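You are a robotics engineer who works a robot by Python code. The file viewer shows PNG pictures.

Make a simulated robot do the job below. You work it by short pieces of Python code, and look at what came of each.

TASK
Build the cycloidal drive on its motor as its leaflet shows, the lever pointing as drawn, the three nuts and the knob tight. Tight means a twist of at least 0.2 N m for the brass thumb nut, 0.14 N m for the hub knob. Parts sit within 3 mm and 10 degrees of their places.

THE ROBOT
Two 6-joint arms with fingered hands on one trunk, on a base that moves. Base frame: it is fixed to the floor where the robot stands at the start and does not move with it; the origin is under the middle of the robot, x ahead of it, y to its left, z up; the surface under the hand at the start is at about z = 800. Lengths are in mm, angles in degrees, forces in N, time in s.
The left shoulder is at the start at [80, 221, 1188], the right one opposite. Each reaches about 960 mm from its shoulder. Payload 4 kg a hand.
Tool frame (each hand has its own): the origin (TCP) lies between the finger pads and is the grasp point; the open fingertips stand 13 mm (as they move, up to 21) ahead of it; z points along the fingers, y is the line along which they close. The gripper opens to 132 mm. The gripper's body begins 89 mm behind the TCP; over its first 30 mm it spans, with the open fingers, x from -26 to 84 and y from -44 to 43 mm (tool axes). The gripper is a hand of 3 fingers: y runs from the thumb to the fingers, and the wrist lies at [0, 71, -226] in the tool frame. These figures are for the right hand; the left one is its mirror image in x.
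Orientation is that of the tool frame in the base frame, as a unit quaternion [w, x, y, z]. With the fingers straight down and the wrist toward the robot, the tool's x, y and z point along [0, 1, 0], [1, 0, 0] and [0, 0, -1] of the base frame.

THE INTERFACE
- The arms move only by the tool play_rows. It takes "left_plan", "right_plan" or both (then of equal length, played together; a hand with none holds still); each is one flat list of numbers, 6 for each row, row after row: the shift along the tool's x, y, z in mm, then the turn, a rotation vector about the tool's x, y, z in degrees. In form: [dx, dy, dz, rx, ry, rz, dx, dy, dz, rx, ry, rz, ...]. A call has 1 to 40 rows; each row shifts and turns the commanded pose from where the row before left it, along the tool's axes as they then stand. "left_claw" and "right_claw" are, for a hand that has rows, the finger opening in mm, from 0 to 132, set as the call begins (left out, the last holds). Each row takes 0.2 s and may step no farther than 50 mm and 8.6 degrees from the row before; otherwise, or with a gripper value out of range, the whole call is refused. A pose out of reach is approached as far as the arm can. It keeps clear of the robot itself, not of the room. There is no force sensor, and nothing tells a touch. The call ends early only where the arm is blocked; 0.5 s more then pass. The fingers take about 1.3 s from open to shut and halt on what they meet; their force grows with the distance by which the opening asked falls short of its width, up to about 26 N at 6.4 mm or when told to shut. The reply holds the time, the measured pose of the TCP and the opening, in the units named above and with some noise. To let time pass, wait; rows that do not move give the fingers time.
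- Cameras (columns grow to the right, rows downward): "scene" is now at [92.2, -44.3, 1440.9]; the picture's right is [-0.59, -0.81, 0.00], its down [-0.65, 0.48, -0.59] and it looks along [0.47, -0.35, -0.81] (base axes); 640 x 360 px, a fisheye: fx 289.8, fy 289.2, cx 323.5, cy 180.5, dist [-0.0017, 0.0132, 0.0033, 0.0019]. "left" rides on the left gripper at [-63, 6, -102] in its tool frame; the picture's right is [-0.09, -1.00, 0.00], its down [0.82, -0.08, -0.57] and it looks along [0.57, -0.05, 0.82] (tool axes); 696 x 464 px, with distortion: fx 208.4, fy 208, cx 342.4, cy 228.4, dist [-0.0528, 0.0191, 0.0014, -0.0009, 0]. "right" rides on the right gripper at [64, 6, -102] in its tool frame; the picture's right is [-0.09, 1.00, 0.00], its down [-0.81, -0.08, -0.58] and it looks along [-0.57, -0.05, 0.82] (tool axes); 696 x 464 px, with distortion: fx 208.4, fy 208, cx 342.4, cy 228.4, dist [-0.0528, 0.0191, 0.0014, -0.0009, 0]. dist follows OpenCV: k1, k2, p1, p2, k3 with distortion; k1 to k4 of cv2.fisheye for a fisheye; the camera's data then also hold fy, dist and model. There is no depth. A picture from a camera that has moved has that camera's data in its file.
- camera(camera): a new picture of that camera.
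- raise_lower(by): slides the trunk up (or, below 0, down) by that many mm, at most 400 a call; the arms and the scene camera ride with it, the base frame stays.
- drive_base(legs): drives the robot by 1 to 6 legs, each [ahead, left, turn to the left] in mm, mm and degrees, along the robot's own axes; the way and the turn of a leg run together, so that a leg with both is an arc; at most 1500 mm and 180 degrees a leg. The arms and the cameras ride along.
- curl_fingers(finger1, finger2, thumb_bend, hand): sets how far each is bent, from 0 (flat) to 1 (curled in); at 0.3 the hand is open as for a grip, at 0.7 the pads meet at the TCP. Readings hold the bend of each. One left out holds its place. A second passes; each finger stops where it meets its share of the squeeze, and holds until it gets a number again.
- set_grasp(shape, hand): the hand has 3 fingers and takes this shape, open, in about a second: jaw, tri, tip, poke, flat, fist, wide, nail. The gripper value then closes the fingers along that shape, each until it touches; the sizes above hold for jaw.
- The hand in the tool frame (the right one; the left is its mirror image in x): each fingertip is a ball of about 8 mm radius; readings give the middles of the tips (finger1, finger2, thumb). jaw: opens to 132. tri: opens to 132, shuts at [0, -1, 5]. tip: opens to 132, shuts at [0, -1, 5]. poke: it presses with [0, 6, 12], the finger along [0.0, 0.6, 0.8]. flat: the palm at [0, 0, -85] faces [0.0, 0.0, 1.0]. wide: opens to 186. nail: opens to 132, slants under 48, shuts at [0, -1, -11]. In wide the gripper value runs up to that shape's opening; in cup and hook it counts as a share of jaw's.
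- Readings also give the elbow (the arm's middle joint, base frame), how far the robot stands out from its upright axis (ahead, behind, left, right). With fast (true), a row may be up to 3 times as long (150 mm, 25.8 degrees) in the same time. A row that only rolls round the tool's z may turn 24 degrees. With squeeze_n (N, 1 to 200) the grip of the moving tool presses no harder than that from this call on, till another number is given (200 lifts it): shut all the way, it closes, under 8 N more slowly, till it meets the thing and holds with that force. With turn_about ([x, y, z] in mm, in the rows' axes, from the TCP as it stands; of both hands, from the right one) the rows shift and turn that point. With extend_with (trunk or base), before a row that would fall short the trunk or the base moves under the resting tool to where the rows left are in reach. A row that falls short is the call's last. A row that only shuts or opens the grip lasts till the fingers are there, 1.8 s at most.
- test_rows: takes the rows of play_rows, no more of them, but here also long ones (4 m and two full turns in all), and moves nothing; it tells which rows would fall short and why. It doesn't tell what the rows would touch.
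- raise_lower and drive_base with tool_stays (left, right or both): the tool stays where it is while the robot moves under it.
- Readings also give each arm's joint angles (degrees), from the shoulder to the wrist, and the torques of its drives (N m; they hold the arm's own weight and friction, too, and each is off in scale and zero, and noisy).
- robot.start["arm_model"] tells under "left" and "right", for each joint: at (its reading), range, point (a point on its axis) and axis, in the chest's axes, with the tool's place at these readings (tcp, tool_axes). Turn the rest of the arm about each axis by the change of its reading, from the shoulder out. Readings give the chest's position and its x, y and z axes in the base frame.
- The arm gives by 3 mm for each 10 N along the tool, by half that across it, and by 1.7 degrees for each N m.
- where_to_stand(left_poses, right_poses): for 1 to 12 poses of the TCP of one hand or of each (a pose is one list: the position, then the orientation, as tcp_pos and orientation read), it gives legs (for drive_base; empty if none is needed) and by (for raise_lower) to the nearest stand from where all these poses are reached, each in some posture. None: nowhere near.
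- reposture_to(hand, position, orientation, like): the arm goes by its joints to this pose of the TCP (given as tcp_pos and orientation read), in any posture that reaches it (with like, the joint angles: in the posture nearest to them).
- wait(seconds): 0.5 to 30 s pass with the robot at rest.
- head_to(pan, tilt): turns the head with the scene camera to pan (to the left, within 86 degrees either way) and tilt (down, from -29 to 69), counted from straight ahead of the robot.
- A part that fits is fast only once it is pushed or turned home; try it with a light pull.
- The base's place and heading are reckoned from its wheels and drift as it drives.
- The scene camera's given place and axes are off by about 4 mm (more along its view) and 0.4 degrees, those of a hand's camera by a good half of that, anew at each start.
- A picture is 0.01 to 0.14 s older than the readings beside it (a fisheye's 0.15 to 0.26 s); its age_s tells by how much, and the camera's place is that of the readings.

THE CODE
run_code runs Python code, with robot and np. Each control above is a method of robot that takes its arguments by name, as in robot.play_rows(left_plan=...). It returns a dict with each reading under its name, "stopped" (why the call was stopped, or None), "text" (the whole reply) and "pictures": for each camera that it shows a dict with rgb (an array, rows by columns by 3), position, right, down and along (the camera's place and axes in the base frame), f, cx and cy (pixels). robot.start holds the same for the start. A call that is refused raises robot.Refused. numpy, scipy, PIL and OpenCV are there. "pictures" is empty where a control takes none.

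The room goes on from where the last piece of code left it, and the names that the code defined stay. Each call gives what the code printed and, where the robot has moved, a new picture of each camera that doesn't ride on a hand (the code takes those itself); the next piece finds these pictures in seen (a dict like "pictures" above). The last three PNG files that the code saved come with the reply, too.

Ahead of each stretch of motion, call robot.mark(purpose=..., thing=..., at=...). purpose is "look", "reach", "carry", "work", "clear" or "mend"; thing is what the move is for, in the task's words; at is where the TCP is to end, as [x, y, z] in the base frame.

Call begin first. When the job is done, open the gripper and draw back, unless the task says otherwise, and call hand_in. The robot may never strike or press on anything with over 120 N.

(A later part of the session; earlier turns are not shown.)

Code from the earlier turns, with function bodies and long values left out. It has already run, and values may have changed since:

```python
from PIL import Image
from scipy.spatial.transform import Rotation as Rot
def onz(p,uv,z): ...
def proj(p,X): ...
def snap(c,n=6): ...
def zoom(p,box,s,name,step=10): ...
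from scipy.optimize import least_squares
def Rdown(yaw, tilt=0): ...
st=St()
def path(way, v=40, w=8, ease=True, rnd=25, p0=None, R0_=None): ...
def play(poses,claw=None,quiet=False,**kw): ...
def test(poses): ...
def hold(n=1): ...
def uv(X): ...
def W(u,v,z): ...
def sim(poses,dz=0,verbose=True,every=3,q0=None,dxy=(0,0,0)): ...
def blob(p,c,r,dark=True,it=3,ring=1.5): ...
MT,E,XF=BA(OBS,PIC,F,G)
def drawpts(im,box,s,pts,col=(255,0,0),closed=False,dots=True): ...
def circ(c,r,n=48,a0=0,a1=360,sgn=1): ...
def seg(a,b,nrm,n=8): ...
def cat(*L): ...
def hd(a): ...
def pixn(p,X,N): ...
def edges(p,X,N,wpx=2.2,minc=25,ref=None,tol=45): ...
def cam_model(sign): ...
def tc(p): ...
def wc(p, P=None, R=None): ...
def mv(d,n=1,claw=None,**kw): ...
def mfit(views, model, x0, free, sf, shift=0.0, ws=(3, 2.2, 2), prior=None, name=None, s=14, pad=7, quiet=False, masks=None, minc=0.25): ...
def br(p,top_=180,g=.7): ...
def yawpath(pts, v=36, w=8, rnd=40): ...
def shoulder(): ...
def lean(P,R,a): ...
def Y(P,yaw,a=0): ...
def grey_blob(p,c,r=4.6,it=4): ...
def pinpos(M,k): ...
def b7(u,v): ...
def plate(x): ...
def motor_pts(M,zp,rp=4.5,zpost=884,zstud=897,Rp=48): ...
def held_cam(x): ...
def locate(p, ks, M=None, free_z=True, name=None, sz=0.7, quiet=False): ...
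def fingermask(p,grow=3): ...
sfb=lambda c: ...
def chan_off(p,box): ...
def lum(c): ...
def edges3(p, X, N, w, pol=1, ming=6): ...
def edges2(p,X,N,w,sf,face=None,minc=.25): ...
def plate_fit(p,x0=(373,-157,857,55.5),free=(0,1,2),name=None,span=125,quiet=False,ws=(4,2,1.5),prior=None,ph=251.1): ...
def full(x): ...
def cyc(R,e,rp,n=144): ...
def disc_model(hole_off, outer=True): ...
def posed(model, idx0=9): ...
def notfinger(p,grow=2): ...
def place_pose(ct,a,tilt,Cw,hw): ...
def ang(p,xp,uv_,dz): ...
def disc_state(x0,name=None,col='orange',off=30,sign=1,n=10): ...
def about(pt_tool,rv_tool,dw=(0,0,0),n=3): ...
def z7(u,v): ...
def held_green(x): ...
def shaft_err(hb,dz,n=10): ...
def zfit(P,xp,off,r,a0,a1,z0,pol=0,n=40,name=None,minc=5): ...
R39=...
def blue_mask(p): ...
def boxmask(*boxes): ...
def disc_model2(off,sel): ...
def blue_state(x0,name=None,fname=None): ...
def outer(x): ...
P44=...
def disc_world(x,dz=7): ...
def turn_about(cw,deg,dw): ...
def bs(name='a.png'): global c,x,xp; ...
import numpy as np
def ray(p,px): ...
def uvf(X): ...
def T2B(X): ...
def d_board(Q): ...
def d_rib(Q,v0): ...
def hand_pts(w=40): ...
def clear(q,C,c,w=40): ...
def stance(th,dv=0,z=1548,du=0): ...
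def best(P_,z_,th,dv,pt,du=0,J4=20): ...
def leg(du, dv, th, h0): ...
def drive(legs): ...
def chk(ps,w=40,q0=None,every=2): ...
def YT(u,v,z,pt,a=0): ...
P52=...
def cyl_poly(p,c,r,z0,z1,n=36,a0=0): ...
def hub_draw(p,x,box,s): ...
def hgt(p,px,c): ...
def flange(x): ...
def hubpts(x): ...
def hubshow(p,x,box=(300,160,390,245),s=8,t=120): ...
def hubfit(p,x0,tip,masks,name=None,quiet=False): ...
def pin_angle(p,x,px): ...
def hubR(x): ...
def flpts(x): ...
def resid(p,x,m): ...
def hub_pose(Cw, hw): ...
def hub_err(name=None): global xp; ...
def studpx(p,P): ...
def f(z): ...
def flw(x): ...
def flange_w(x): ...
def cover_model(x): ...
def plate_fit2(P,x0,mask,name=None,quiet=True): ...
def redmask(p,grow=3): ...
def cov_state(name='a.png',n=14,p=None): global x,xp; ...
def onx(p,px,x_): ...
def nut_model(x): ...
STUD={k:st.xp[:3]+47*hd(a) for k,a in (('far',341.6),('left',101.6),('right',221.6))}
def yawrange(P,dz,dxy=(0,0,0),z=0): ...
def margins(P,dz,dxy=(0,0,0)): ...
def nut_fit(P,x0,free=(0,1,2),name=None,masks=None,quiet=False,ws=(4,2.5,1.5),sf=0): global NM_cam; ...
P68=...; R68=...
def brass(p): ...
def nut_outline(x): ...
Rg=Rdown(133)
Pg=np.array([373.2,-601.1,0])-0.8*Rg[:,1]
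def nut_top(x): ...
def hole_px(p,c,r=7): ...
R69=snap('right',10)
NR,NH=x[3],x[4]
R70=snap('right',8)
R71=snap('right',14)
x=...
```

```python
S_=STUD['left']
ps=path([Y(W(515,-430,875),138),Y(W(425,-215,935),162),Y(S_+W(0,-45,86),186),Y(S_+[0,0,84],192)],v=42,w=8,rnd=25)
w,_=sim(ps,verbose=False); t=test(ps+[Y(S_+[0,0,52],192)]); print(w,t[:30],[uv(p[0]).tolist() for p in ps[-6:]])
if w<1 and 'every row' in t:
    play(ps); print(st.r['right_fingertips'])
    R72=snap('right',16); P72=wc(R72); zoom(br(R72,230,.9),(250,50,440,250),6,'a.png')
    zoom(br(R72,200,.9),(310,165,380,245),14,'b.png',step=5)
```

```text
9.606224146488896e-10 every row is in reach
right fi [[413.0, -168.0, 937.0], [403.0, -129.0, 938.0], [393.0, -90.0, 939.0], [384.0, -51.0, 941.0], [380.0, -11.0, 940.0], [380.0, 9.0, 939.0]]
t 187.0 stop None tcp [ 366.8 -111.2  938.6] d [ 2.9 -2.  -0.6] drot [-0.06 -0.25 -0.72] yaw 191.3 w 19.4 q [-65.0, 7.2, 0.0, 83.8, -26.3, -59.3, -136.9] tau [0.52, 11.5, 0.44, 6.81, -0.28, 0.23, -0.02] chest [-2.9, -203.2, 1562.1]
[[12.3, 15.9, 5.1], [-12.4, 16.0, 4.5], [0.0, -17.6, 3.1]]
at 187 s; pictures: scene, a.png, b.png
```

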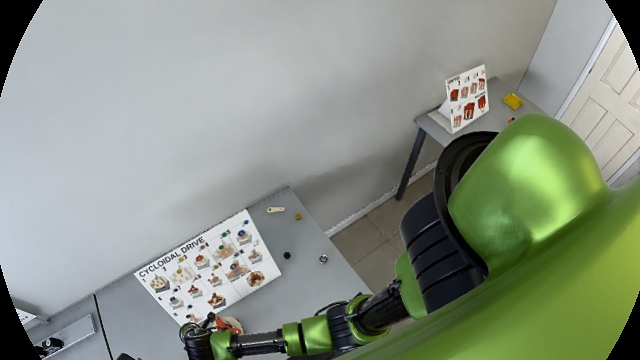

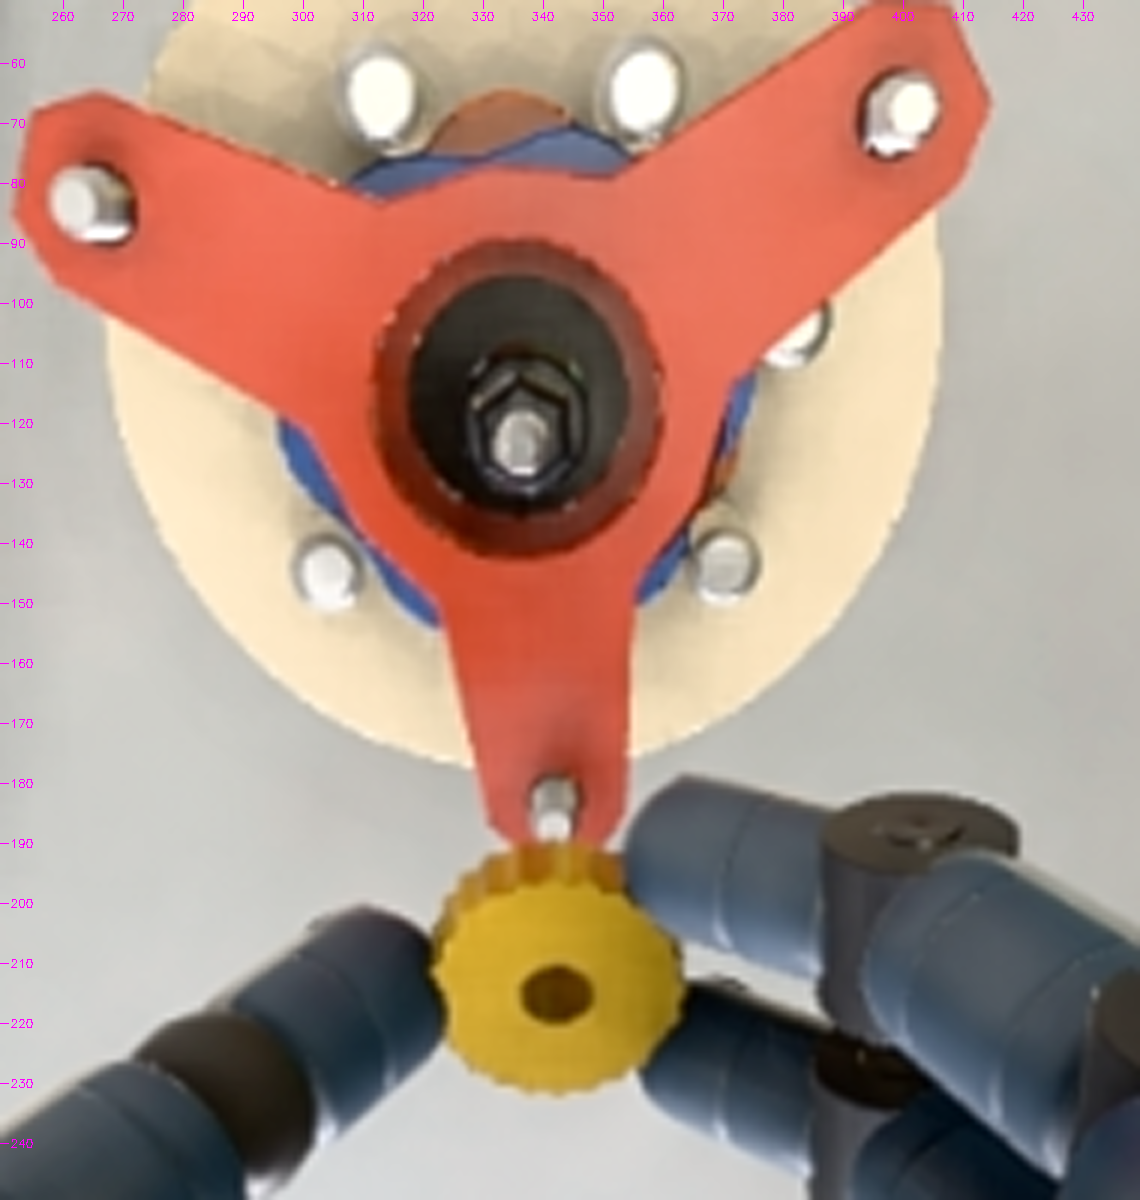

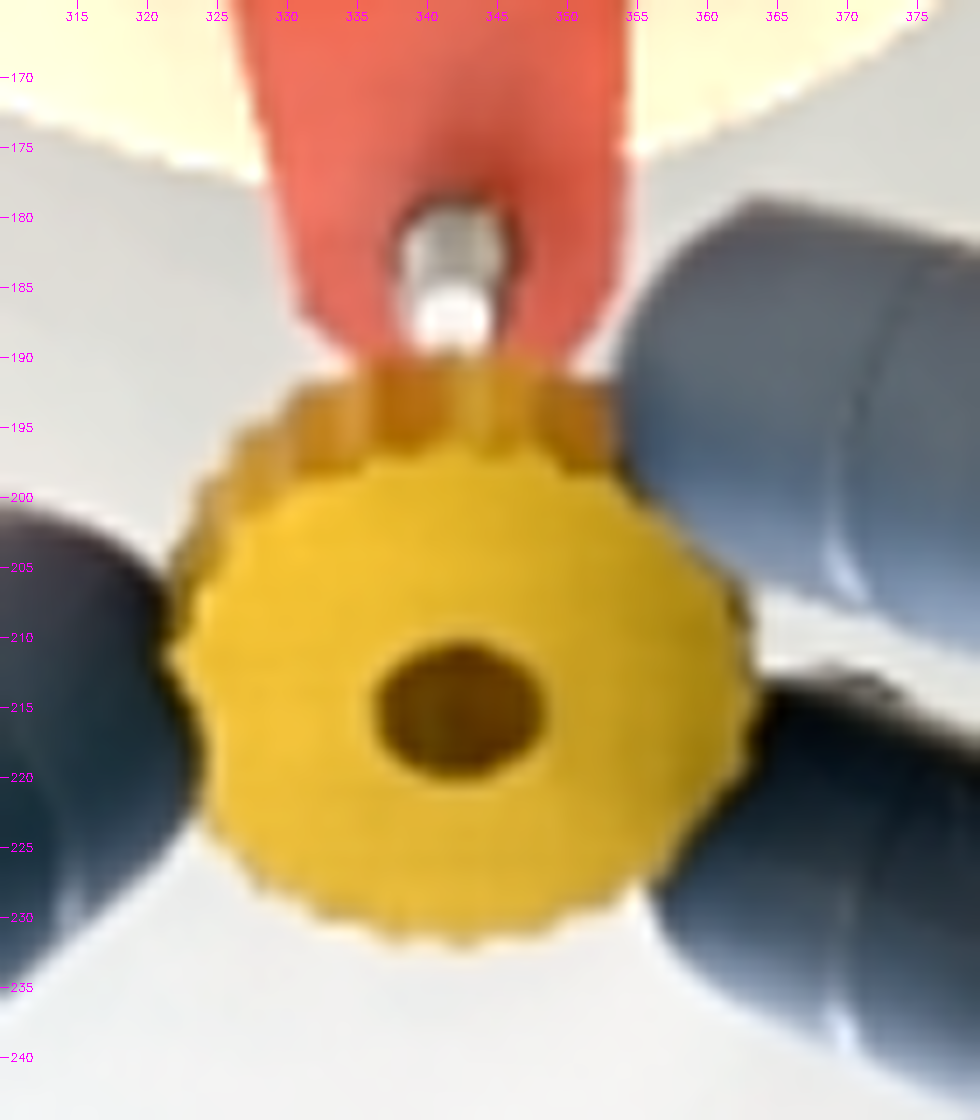

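```python
def nut_hand(x):
    X,N=cat(circ(np.zeros(3),x[3],44,75,285),circ(np.zeros(3),x[3],20,-60,40),circ(np.zeros(3),x[4],20,sgn=-1),circ(np.array([0,0,10.]),x[3],24,-70,30))
    R=Rot.from_rotvec(np.radians([x[5],x[6],0])).as_matrix(); return X@R.T+x[:3],N@R.T
def fm_nut(u): return ~((np.hypot(u[:,0]-309,u[:,1]-215)<17)|(np.hypot(u[:,0]-367,u[:,1]-194)<16)|(np.hypot(u[:,0]-368,u[:,1]-225)<15))
def nut_state(p,x0=None,name=None,z0=5.8):
    x0=np.r_[-.8,.4,z0,NR,NH,0,0] if x0 is None else x0
    x=mfit([tc(p)],nut_hand,x0,[0,1,2,5,6],0,ws=(2,1.5),masks=[fm_nut],name=name,s=22,prior={2:(z0,.4)},quiet=True)
    R=Rot.from_rotvec(np.radians([x[5],x[6],0])).as_matrix(); b=x[:3]+R@[0,0,10.]; print('nut',x[[0,1,2,5,6]].round(2),'bottom',b.round(2)); return x,b
for p in (R69,R70,R71): nut_state(p,z0=5.5)
xn,nb=nut_state(R72,name='a.png')
def plate_all(P,x0,name=None):
    rm=redmask(P); return mfit([P],lambda x:circ(x[:3],x[3],240),x0,[0,1,2],1,ws=(4,2,1.5),name=name,s=6,minc=6,masks=[lambda u:rm(u)&(np.hypot(u[:,0]-342,u[:,1]-210)>30)],quiet=True)
xp=plate_all(P72,st.xp,'b.png'); print(xp)
obs=np.array([(261.7,83.3),(342,187.3),(402,66.7)])
f=lambda y:(proj(P72,np.array([y[:3]+y[4]*hd(y[3]+120*k) for k in range(3)]))-obs).ravel()
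so=least_squares(lambda y:np.r_[f(y),(y[4]-47)*3],np.r_[xp[:3]+[0,0,39.4],341.6,47]); print(so.x,so.fun.round(2),so.x[:3]-xp[:3])
print('left stud',so.x[:3]+47*hd(so.x[3]+120),xp[:3]+47*hd(101.6)+[0,0,39.4],onz(P72,(342,187.3),xp[2]+39.4))
```

```text
nut [-1.76  0.22  8.03 -0.21 -3.76] bottom [-2.41  0.26 18.01]
nut [-1.94 -0.01  7.87  1.66 -2.72] bottom [-2.41 -0.3  17.86]
nut [-1.88  0.36  6.8   3.95 -2.21] bottom [-2.27 -0.33 16.77]
nut [-2.11  0.13  7.02  1.33  0.86] bottom [-1.96 -0.11 17.02]
[ 373.39 -155.29  855.53   55.  ]
[ 373.54 -155.71  895.84  342.1    47.  ] [-0.14 -0.12  0.29 -0.04 -0.08  0.15 -0.  ] [ 0.15 -0.42 40.31]
left stud [ 363.69 -109.75  895.84] [ 363.94 -109.25  894.93] [ 363.85 -109.29  894.93]
at 187 s; pictures: a.png, b.png
```

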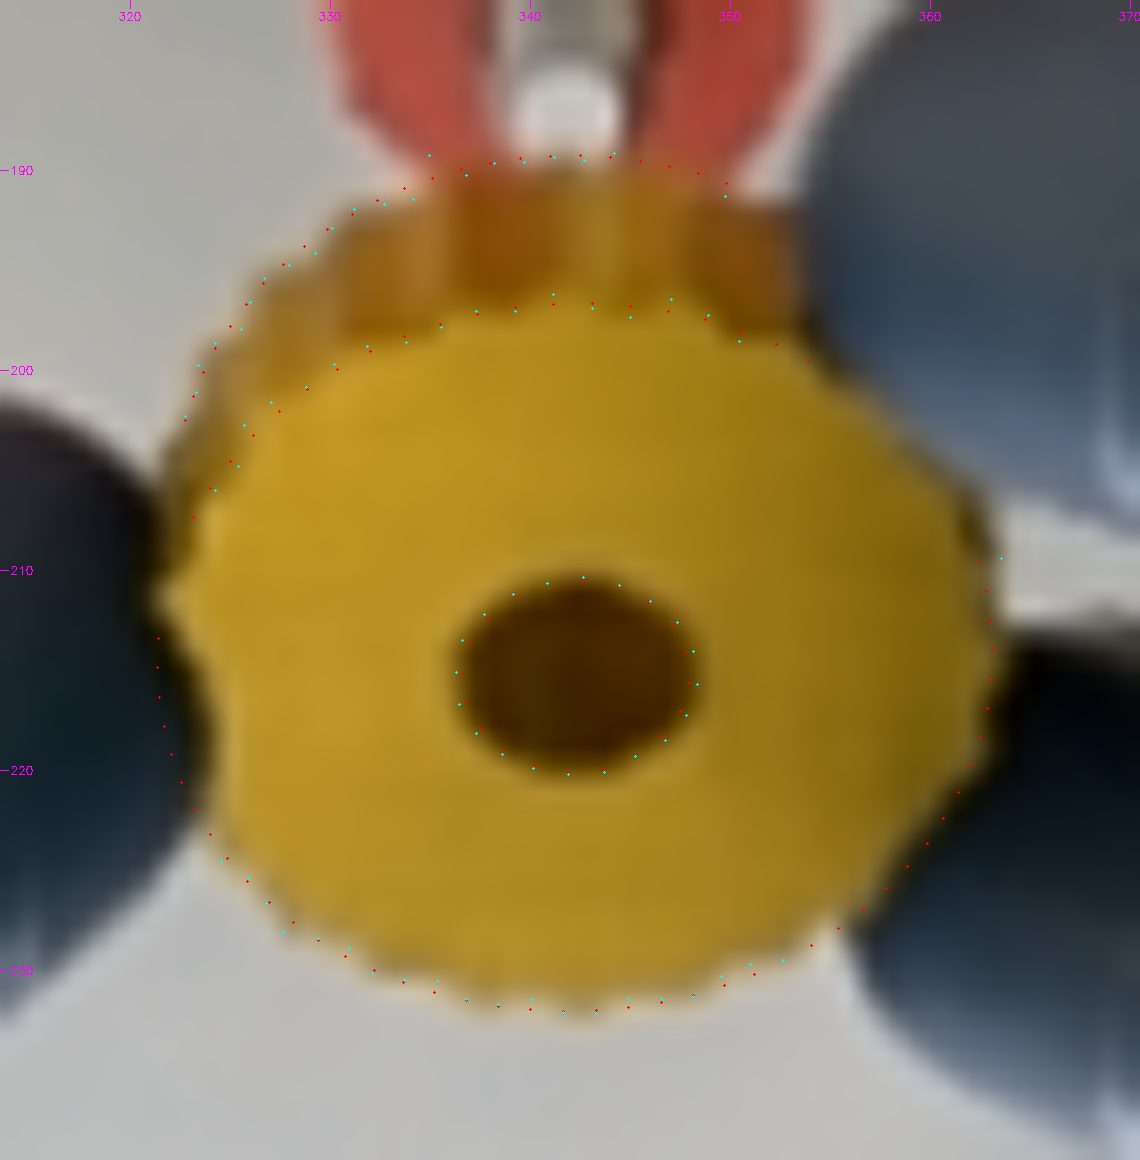

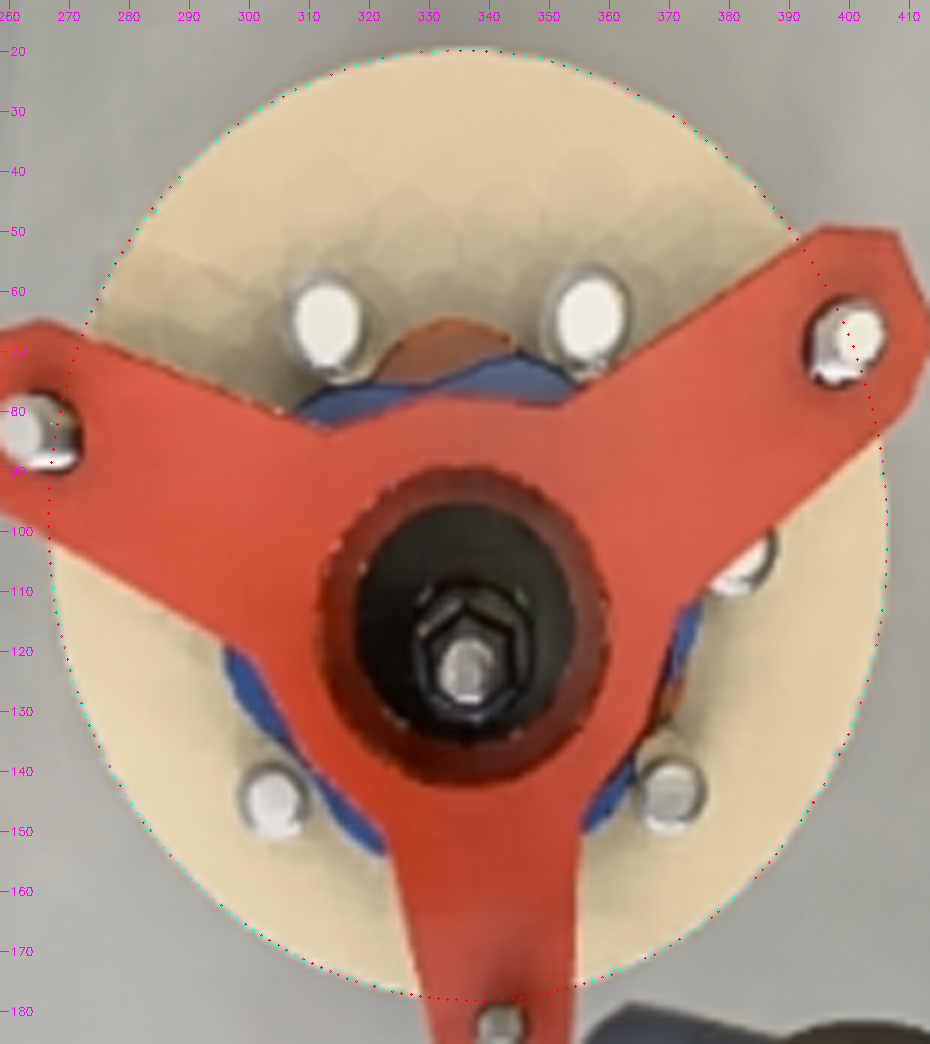

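```python
ims=[]
for Pk,px,box in ((P52,(46.7,188.3),(18,162,86,208)),(R39,(326.7,361.3),(312,346,341,370))):
    s_=min(760//(box[2]-box[0]),26); im=zoom(br(Pk,200,.7),box,s_,None,step=5)
    c_=onz(Pk,px,811); d=np.array(Pk['position'])-c_; a=np.degrees(np.arctan2(d[1],d[0]))
    drawpts(im,np.array(box),s_,proj(Pk,circ(c_,12.7,60)[0]),(255,0,0))
    for h,col in ((10,(0,255,0)),(12,(0,255,255))): drawpts(im,np.array(box),s_,proj(Pk,circ(c_-[0,0,h],12.7,40,a-85,a+85)[0]),col)
    ims.append(im)
H=max(i.shape[0] for i in ims); Image.fromarray(np.hstack([np.pad(i,((0,H-i.shape[0]),(0,0),(0,0))) for i in ims])).save('a.png')
# where does the camera put the middle between the two finger balls?
c=tc(R72); box=(315,170,400,250); im=zoom(br(R72,160,.7),box,14,None,step=5)
def sph(c,X,r):
    d=np.array(X)-c['position']; D=np.linalg.norm(d); d/=D; e1=np.cross(d,[0,1,0]); e1/=np.linalg.norm(e1); e2=np.cross(d,e1); a=np.linspace(0,2*np.pi,48)
    return proj(c,np.array(X)+r*(np.cos(a)[:,None]*e1+np.sin(a)[:,None]*e2))
for t_ in st.r['right_fingertips']: drawpts(im,np.array(box),14,sph(c,t_,8))
Image.fromarray(im).save('b.png'); print(MT,c['position'])
```

```text
[ 0.44 -0.72 -2.    0.03  0.03 -0.  ] [  64.89    6.4  -102.82]
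at 187 s; pictures: a.png, b.png
```

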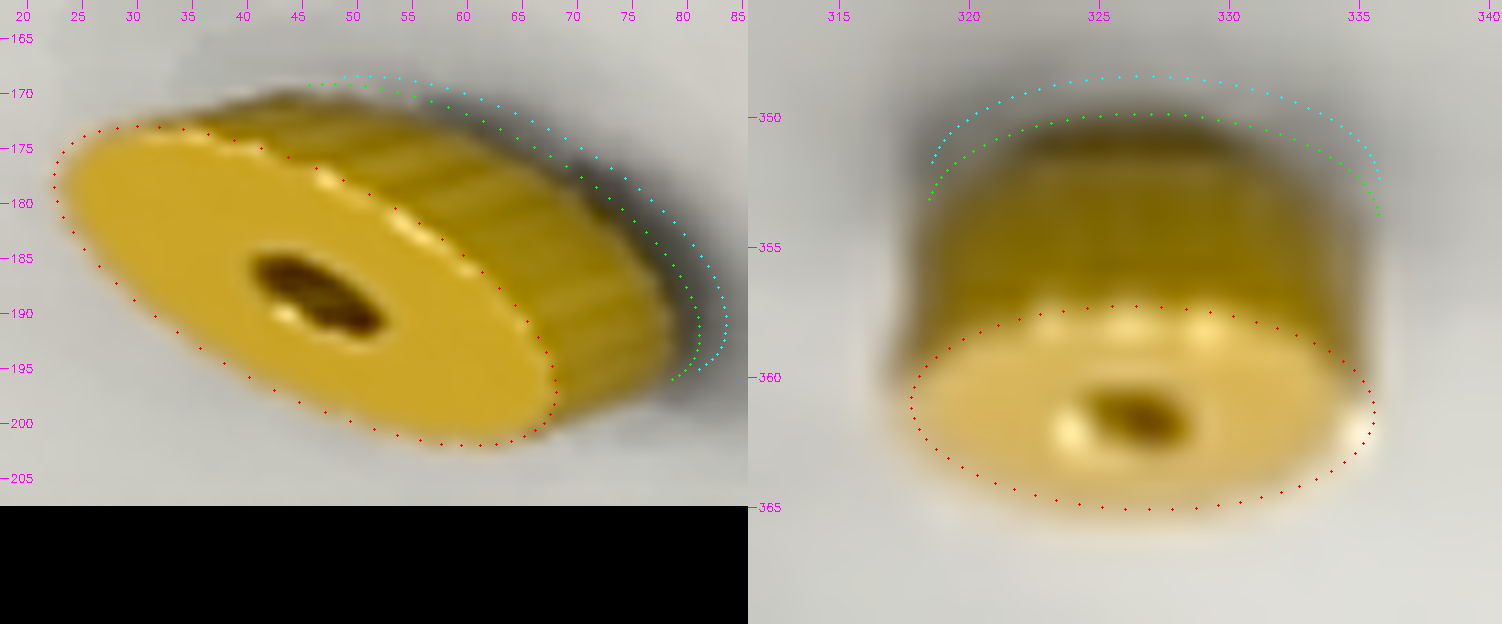

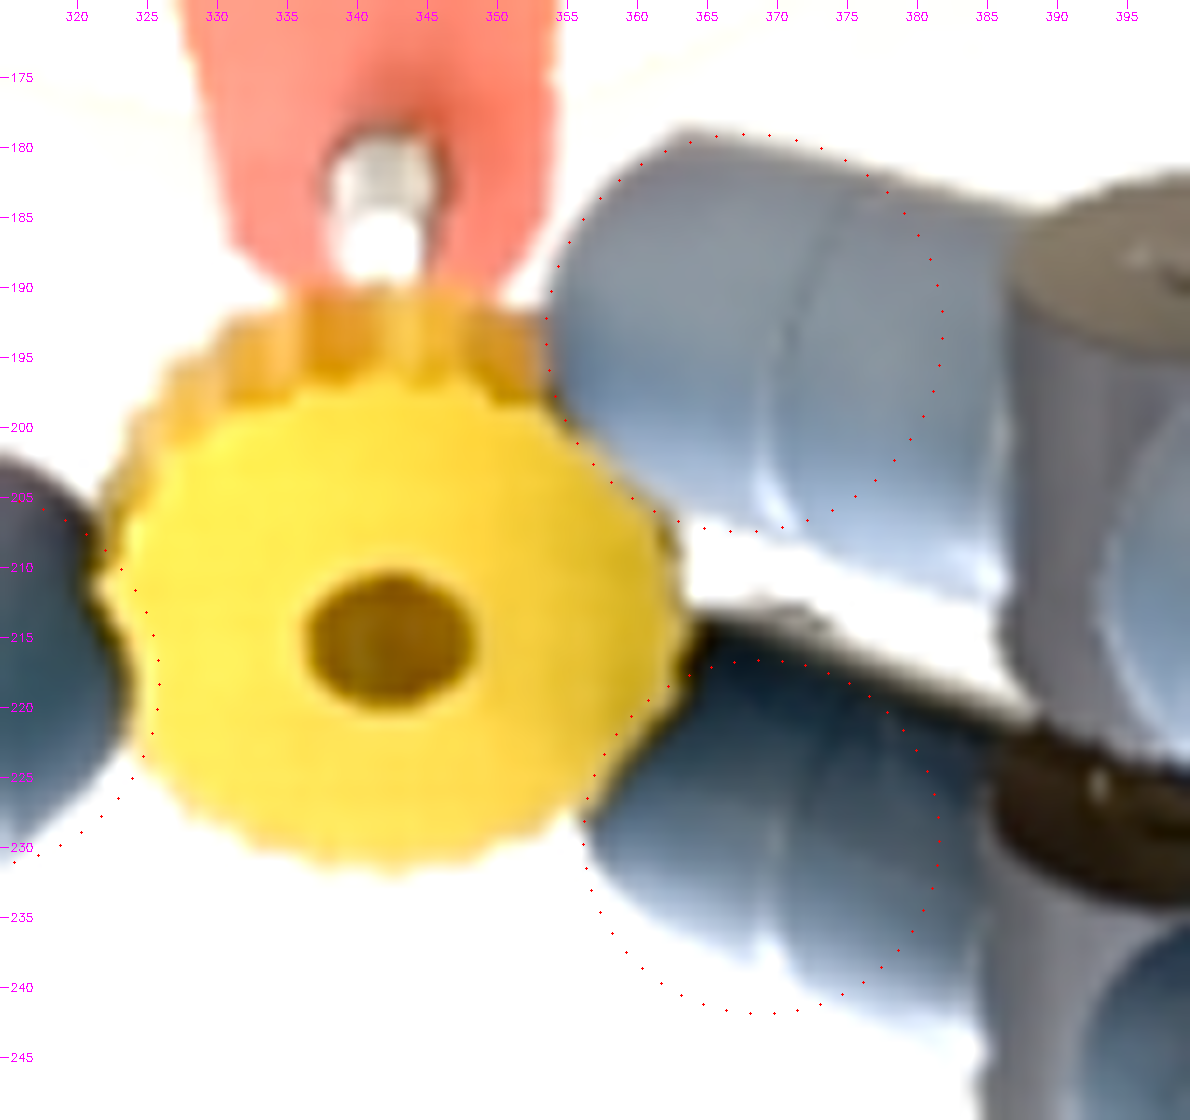

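```python
NB=np.array([-1.0,0.0,14.3]); SOFF={'far':47*hd(341.8)+[0,0,39.9],'left':47*hd(101.8)+[0,0,39.9],'right':47*hd(221.8)+[0,0,39.9]}
def nut_err(k,name='a.png',box=(280,120,410,250)):
    global xp
    p=snap('right',12); P=wc(p); st.last=p; xp=plate_all(P,xp); e=st.p+st.R@NB-(xp[:3]+SOFF[k]); print('plate',xp[:3].round(2),'nut bottom - stud top',e.round(2),'hole px',blob(p,(342,215),6))
    if name: zoom(br(p,220,.9),box,8,name)
    return e
T=xp[:3]+SOFF['left']+[0,0,2.2]-st.R@NB
play(path([(T+[0,0,10],st.R),(T,st.R)],v=11,rnd=4)); e=nut_err('left'); plate_all(wc(st.last),xp,'b.png')
```

```text
t 188.3 stop None tcp [ 364.8 -112.2  909.4] d [ 0.8 -1.9 -2.5] drot [-0.06 -0.25 -0.72] yaw 191.3 w 18.9 q [-64.9, 7.6, 0.0, 78.7, -27.6, -55.1, -134.5] tau [0.25, 12.19, 0.44, 6.35, -0.41, 0.37, 0.03] chest [-2.9, -203.2, 1562.1]
Traceback (most recent call last):
  File "code153", line 8, in <module>
    play(path([(T+[0,0,10],st.R),(T,st.R)],v=11,rnd=4)); e=nut_err('left'); plate_all(wc(st.last),xp,'b.png')
                                                           ~~~~~~~^^^^^^^^
  File "code153", line 4, in nut_err
    p=snap('right',12); P=wc(p); st.last=p; xp=plate_all(P,xp); e=st.p+st.R@NB-(xp[:3]+SOFF[k]); print('plate',xp[:3].round(2),'nut bottom - stud top',e.round(2),'hole px',blob(p,(342,215),6))
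                                                                                                                                                                            ~~~~^^^^^^^^^^^^^^^
  File "code26", line 13, in blob
    im,X=rect(p,c,r*ring*1.2+1,0.1); g=im.mean(-1); d=np.linalg.norm(X[...,:2]-c[:2],axis=-1)
         ~~~~^^^^^^^^^^^^^^^^^^^^^^
  File "code26", line 6, in rect
    X=np.stack([c[0]+GX,c[1]+GY,np.full_like(GX,c[2])],-1)
                                                ~^^^
IndexError: index 2 is out of bounds for axis 0 with size 2
at 188 s; pictures: scene
```

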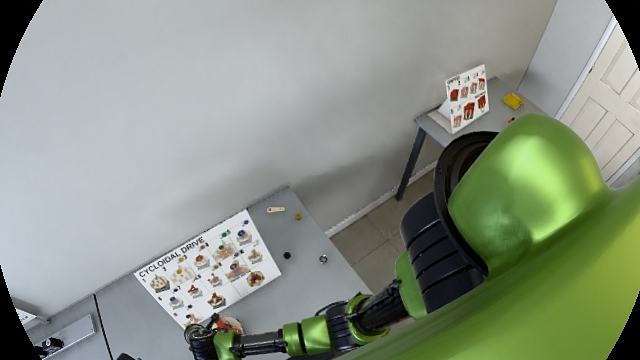

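```python
def holepx(p,c=(342,215),r=8.5):
    g=p['rgb'].astype(float).mean(-1); c=np.array(c,float)
    for it in range(3):
        yy,xx=np.mgrid[int(c[1])-14:int(c[1])+15,int(c[0])-14:int(c[0])+15]; d=np.hypot(xx-c[0],(yy-c[1])*1.12); G=g[yy,xx]
        bg=np.median(G[(d>r)&(d<r+2.5)]); fg=np.median(G[d<3]); w=np.clip((bg-G)/(bg-fg),0,1)*(d<r); c=np.array([(w*xx).sum(),(w*yy).sum()])/w.sum()
    return c.round(2)
def nut_err(k,name='a.png',box=(280,120,410,250)):
    global xp
    p=snap('right',12); P=wc(p); st.last=p; xp=plate_all(P,xp); e=st.p+st.R@NB-(xp[:3]+SOFF[k]); print('plate',xp[:3].round(2),'nut bottom - stud top',e.round(2),'hole px',holepx(p))
    if name: zoom(br(p,220,.9),box,8,name)
    return e
print(holepx(R69),holepx(R70),holepx(R71),holepx(R72))
e=nut_err('left'); plate_all(wc(st.last),xp,'b.png')
```

```text
[342.43 214.07] [342.13 214.5 ] [342.84 215.01] [342.79 215.32]
plate [ 373.91 -154.49  855.55] nut bottom - stud top [-0.52 -0.8   2.18] hole px [342.06 215.16]
at 188 s; pictures: a.png, b.png
```

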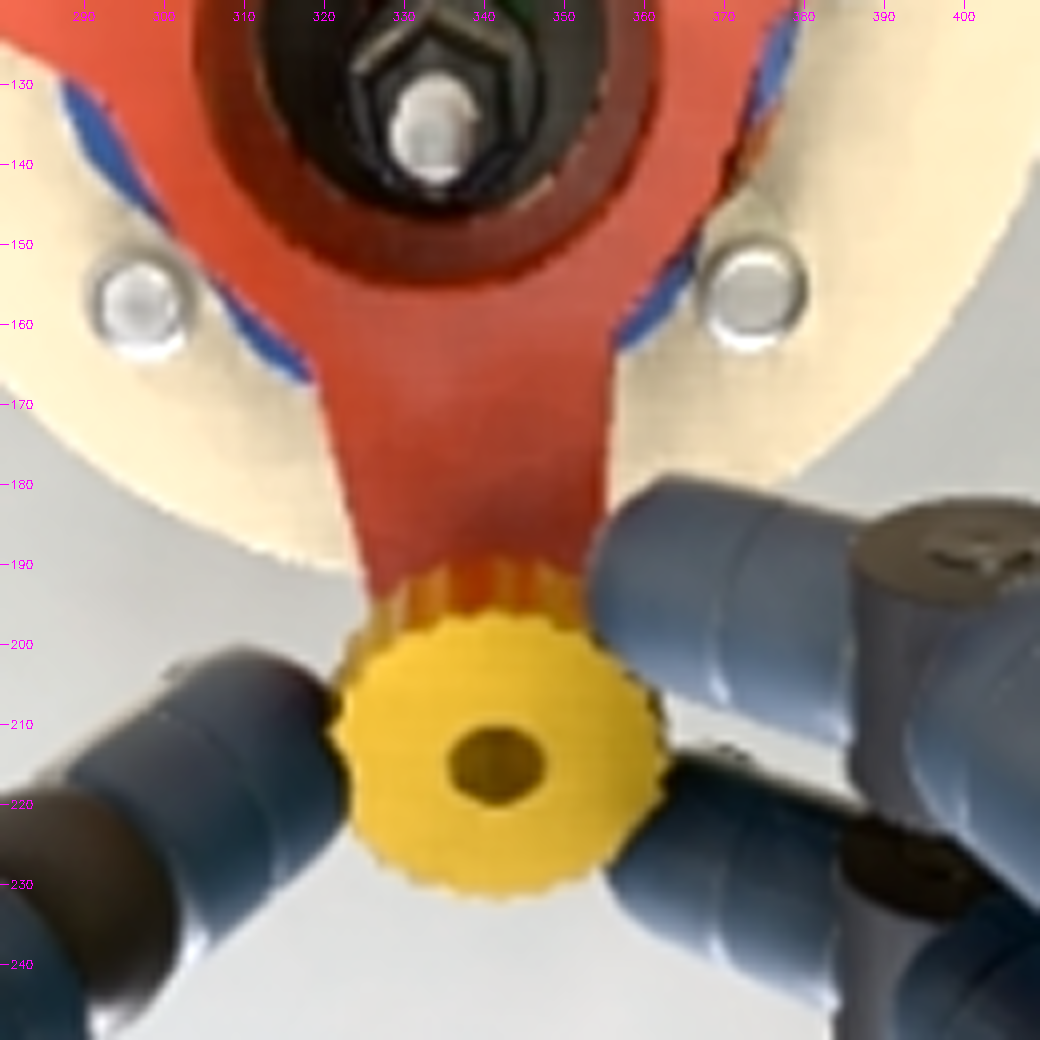

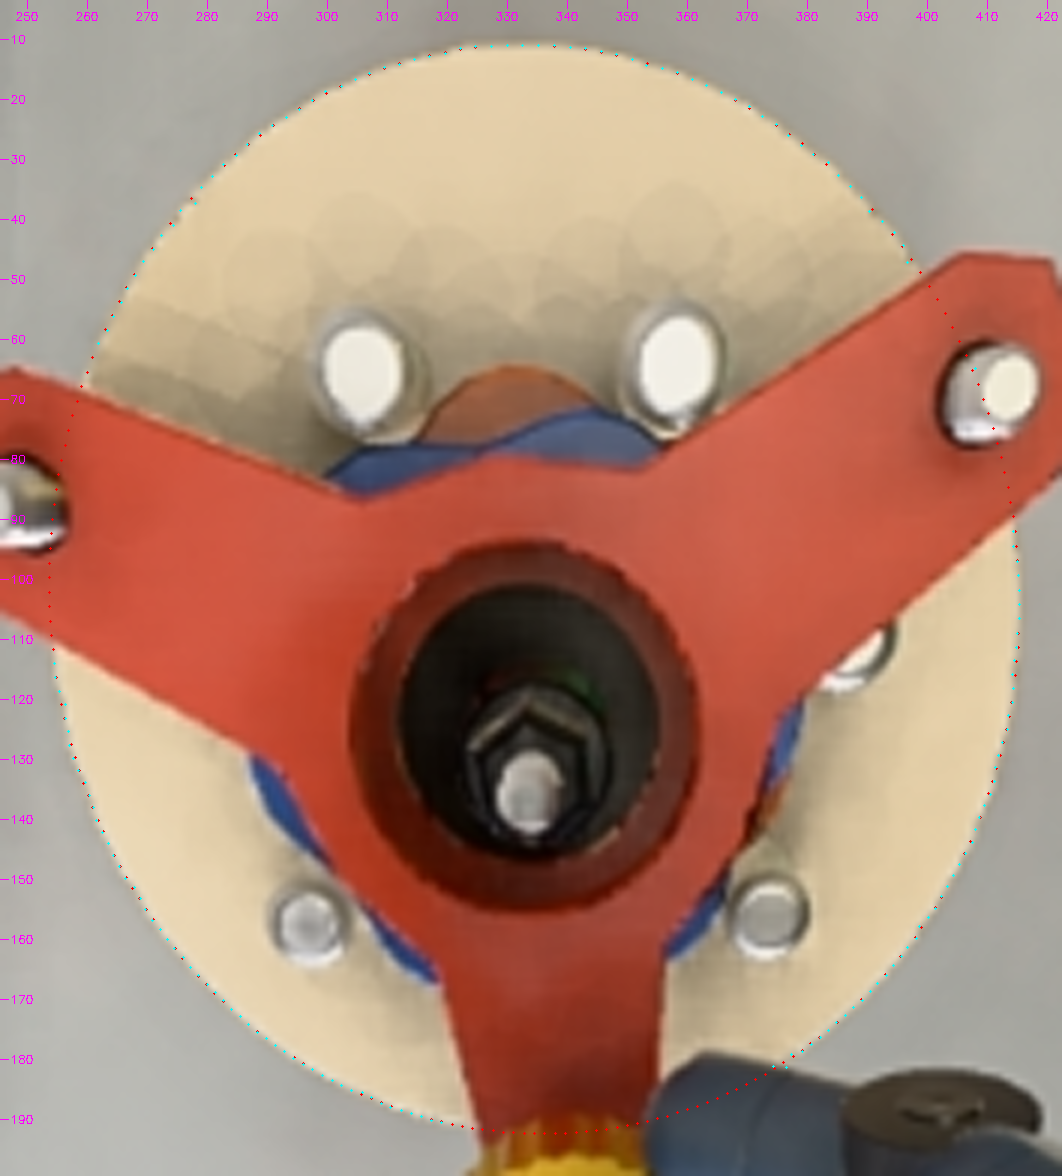

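```python
NB=np.array([-1.0,-0.3,14.3]); e=st.p+st.R@NB-(xp[:3]+SOFF['left'])
p0=st.p-np.r_[e[:2],0]
play([(p0+[0,0,-0.6],st.R),(p0+[0,0,-2],st.R),(p0+[0,0,-3.4],st.R)]); e=nut_err('left',None); Ra=st.last
mv([-e[0]*.7,-e[1]*.7,-2.2],2); e=nut_err('left',None)
Image.fromarray(np.hstack([zoom(br(p,200,.9),(310,178,380,245),10,None,step=5) for p in (Ra,st.last)])).save('a.png'); print(st.r['right_fingertips'])
```

```text
t 189.3 stop None tcp [ 365.9 -112.2  906.9] d [ 1.7 -2.7 -1.6] drot [-0.06 -0.25 -0.72] yaw 191.3 w 18.9 q [-64.9, 7.8, 0.0, 77.8, -27.7, -54.6, -134.2] tau [0.99, 11.46, 0.44, 6.05, -0.57, 0.18, -0.06] chest [-3.0, -203.0, 1562.1]
plate [ 373.71 -154.69  855.34] nut bottom - stud top [ 0.2   0.19 -1.01] hole px [341.84 215.31]
t 190.1 stop None tcp [ 365.  -111.8  904.9] d [ 0.9 -2.1 -1.4] drot [-0.06 -0.25 -0.72] yaw 191.3 w 18.4 q [-64.9, 7.8, 0.0, 77.6, -27.9, -54.3, -133.9] tau [1.23, 10.64, 0.39, 6.43, -0.66, -0.27, -0.24] chest [-2.9, -204.3, 1561.8]
plate [ 373.87 -155.3   855.19] nut bottom - stud top [-0.1   0.67 -3.06] hole px [341.48 215.82]
[[11.4, 15.1, 4.7], [-12.4, 16.0, 4.5], [0.1, -19.4, 4.2]]
at 190 s; pictures: scene, a.png
```

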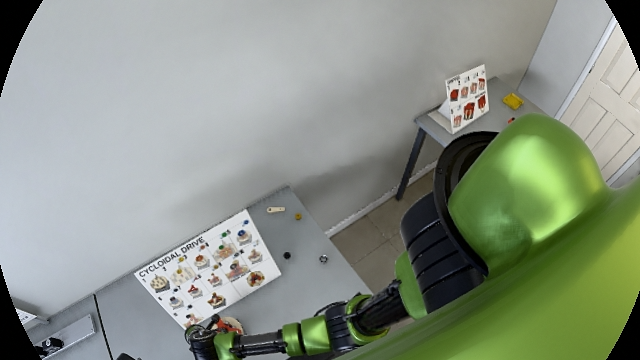

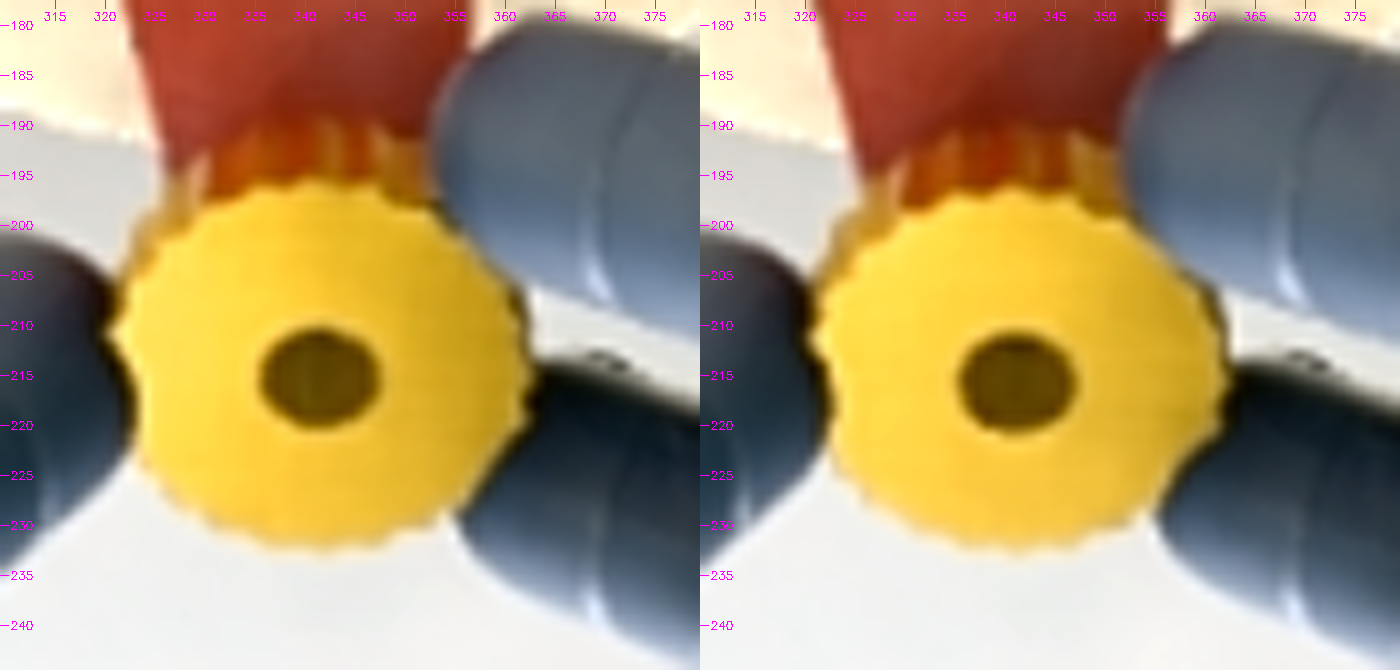

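```python
def spin(deg,step=12,dz=0,piv=(0,0,0),dxy=(0,0),ease=True):
    n=int(np.ceil(abs(deg)/step-1e-6)); wt=np.ones(n+(1 if ease else 0))
    if ease: wt[0]=wt[-1]=.5
    s=np.cumsum(wt)/wt.sum(); cw=st.p+st.R@np.array(piv,float); out=[]
    for f in s:
        Rz=Rot.from_rotvec([0,0,np.radians(deg*f)]).as_matrix(); out.append((cw+Rz@(st.p-cw)+np.r_[np.array(dxy)*f,dz*f],Rz@st.R))
    return out
def nut_world(p,k):
    # height of the nut's top over the plate rim, from its hole's place on the stud's axis
    global xp
    P=wc(p); xq=plate_all(P,xp); h=holepx(p); z,lat=hgt(P,h,xq[:3]+SOFF[k]); print('plate',xq[:3].round(2),'hole',h,'top height',round(z-xq[2],2),'lat',lat,'stud in tool',(st.R.T@(xq[:3]+SOFF[k]-st.p)).round(2)); return xq
nut_world(st.last,'left')
robot.mark(purpose='work',thing='brass thumb nut',at=(st.p+[0,0,-1]).tolist())
ps=spin(-150,12,dz=-0.8,piv=(-0.4,-0.4,0)); w,_=sim(ps,verbose=False); t=test(ps); print(w,t[:40])
if w<1 and 'every row' in t:
    try: play(ps,squeeze_n=8)
    except robot.Refused as ex: print('refused',ex)
    R73=snap('right',12); zoom(br(R73,220,.9),(260,110,430,280),7,'a.png'); print(st.r['right_fingertips'],holepx(R73))
```

```text
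plate [ 373.87 -155.3   855.19] hole [341.48 215.82] top height 47.51 lat -0.1 stud in tool [-0.33 -0.26 11.24]
1.1571793834252756e-09 every row is in reach
right fingertips a
t 193.4 stop None tcp [ 365.3 -111.8  904.2] d [ 0.9 -3.2 -1.3] drot [-0.36  0.04 -0.67] yaw 41.3 w 19.1 q [-60.0, 35.2, 0.0, 35.7, 0.5, -111.0, 1.2] tau [1.64, 19.77, 0.55, 5.87, -0.14, -0.12, 0.14] chest [-3.1, -204.7, 1561.8]
[[11.4, 15.1, 4.7], [-11.5, 15.3, 5.4], [0.1, -19.4, 4.2]] [341.12 214.68]
at 193 s; pictures: scene, a.png
```

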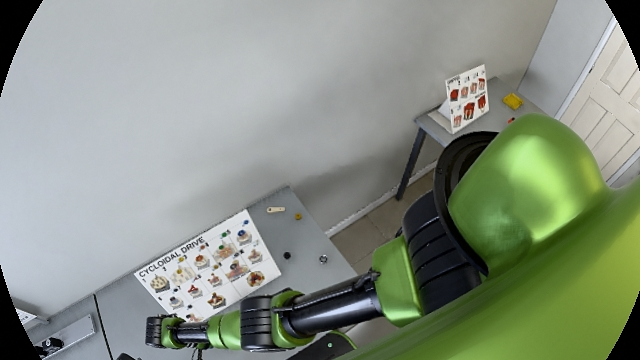

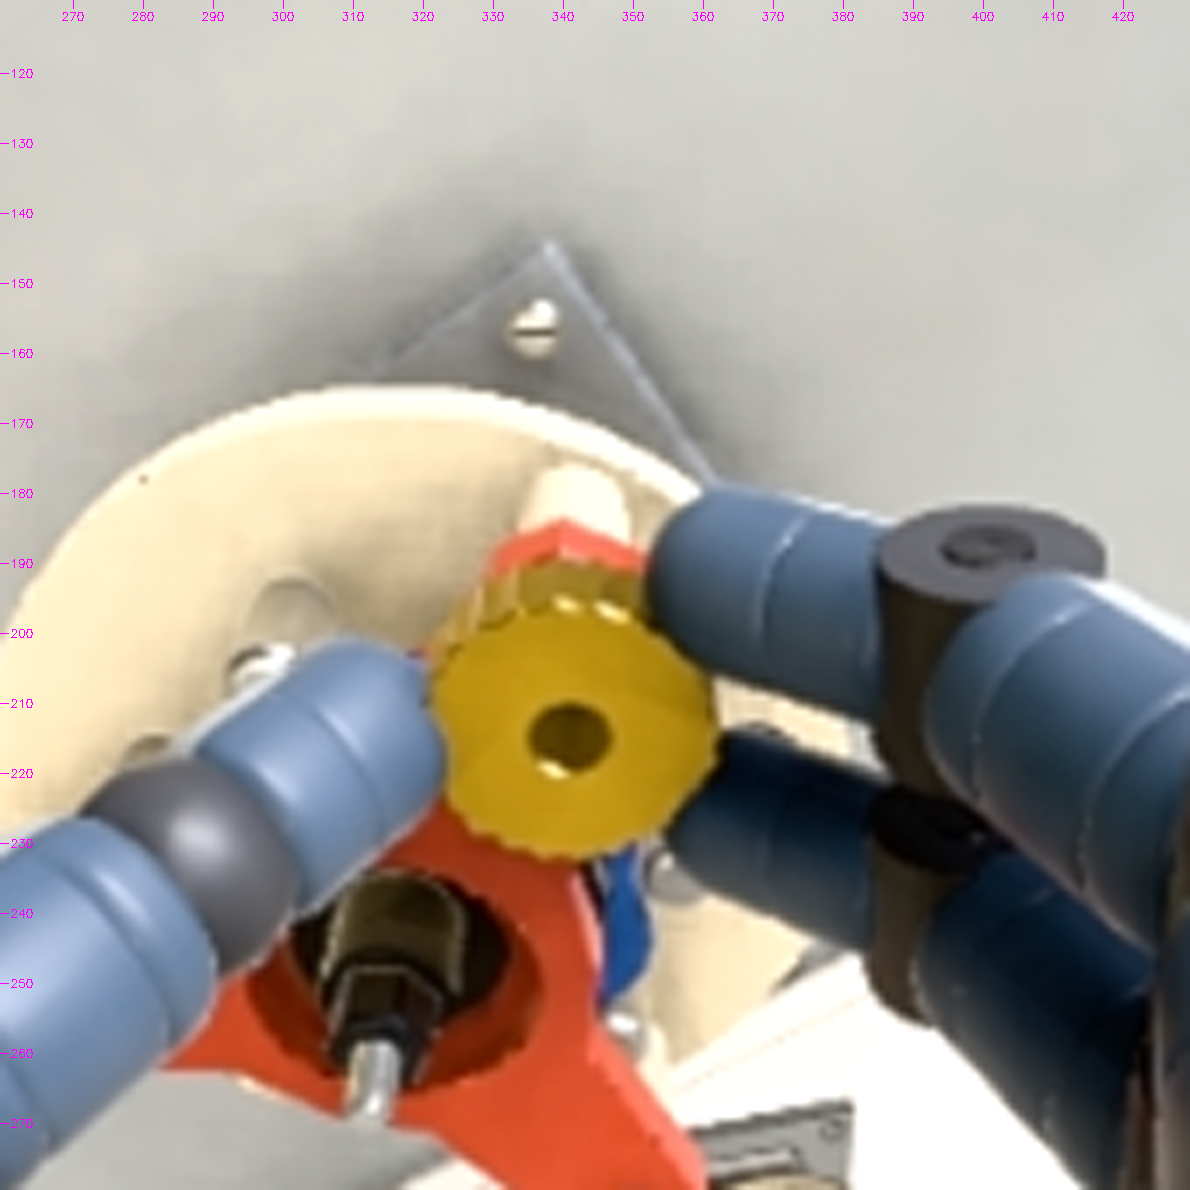

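```python
ps=spin(-164,14,dz=-0.8,piv=(-0.4,-0.4,0)); w,_=sim(ps,verbose=False); t=test(ps); print(w,t[:200])
if w<1 and 'every row' in t:
    play(ps)
    R74=snap('right',12); zoom(br(R74,220,.9),(260,110,460,280),6,'a.png'); print(st.r['right_fingertips'])
    xq=nut_world(R74,'left'); plate_all(wc(R74),xq,'b.png')
```

```text
1.0908335276612267e-09 every row is in reach
right fingertips at the last pose, as now bent (base frame): [[368.0, -131.0, 897.0], [348.0, -118.0, 897.0], [376.0, -96.0, 898.0]]
t 196.4 stop None tcp [ 365.  -111.3  903.2] d [ 0.5 -1.6 -1.5] drot [ 0.2   0.3  -0.52] yaw 237.5 w 19.4 q [-57.2, 6.8, 0.0, 78.6, 15.8, -47.9, 155.5] tau [1.93, 10.86, 0.49, 6.33, -0.61, 0.52, -0.25] chest [-4.1, -203.6, 1562.4]
[[11.4, 15.1, 4.7], [-11.5, 15.3, 5.4], [0.1, -19.4, 4.2]]
plate [ 374.77 -155.39  855.29] hole [340.34 215.25] top height 46.21 lat 0.2 stud in tool [ 0.36 -0.65  9.54]
at 196 s; pictures: scene, a.png, b.png
```

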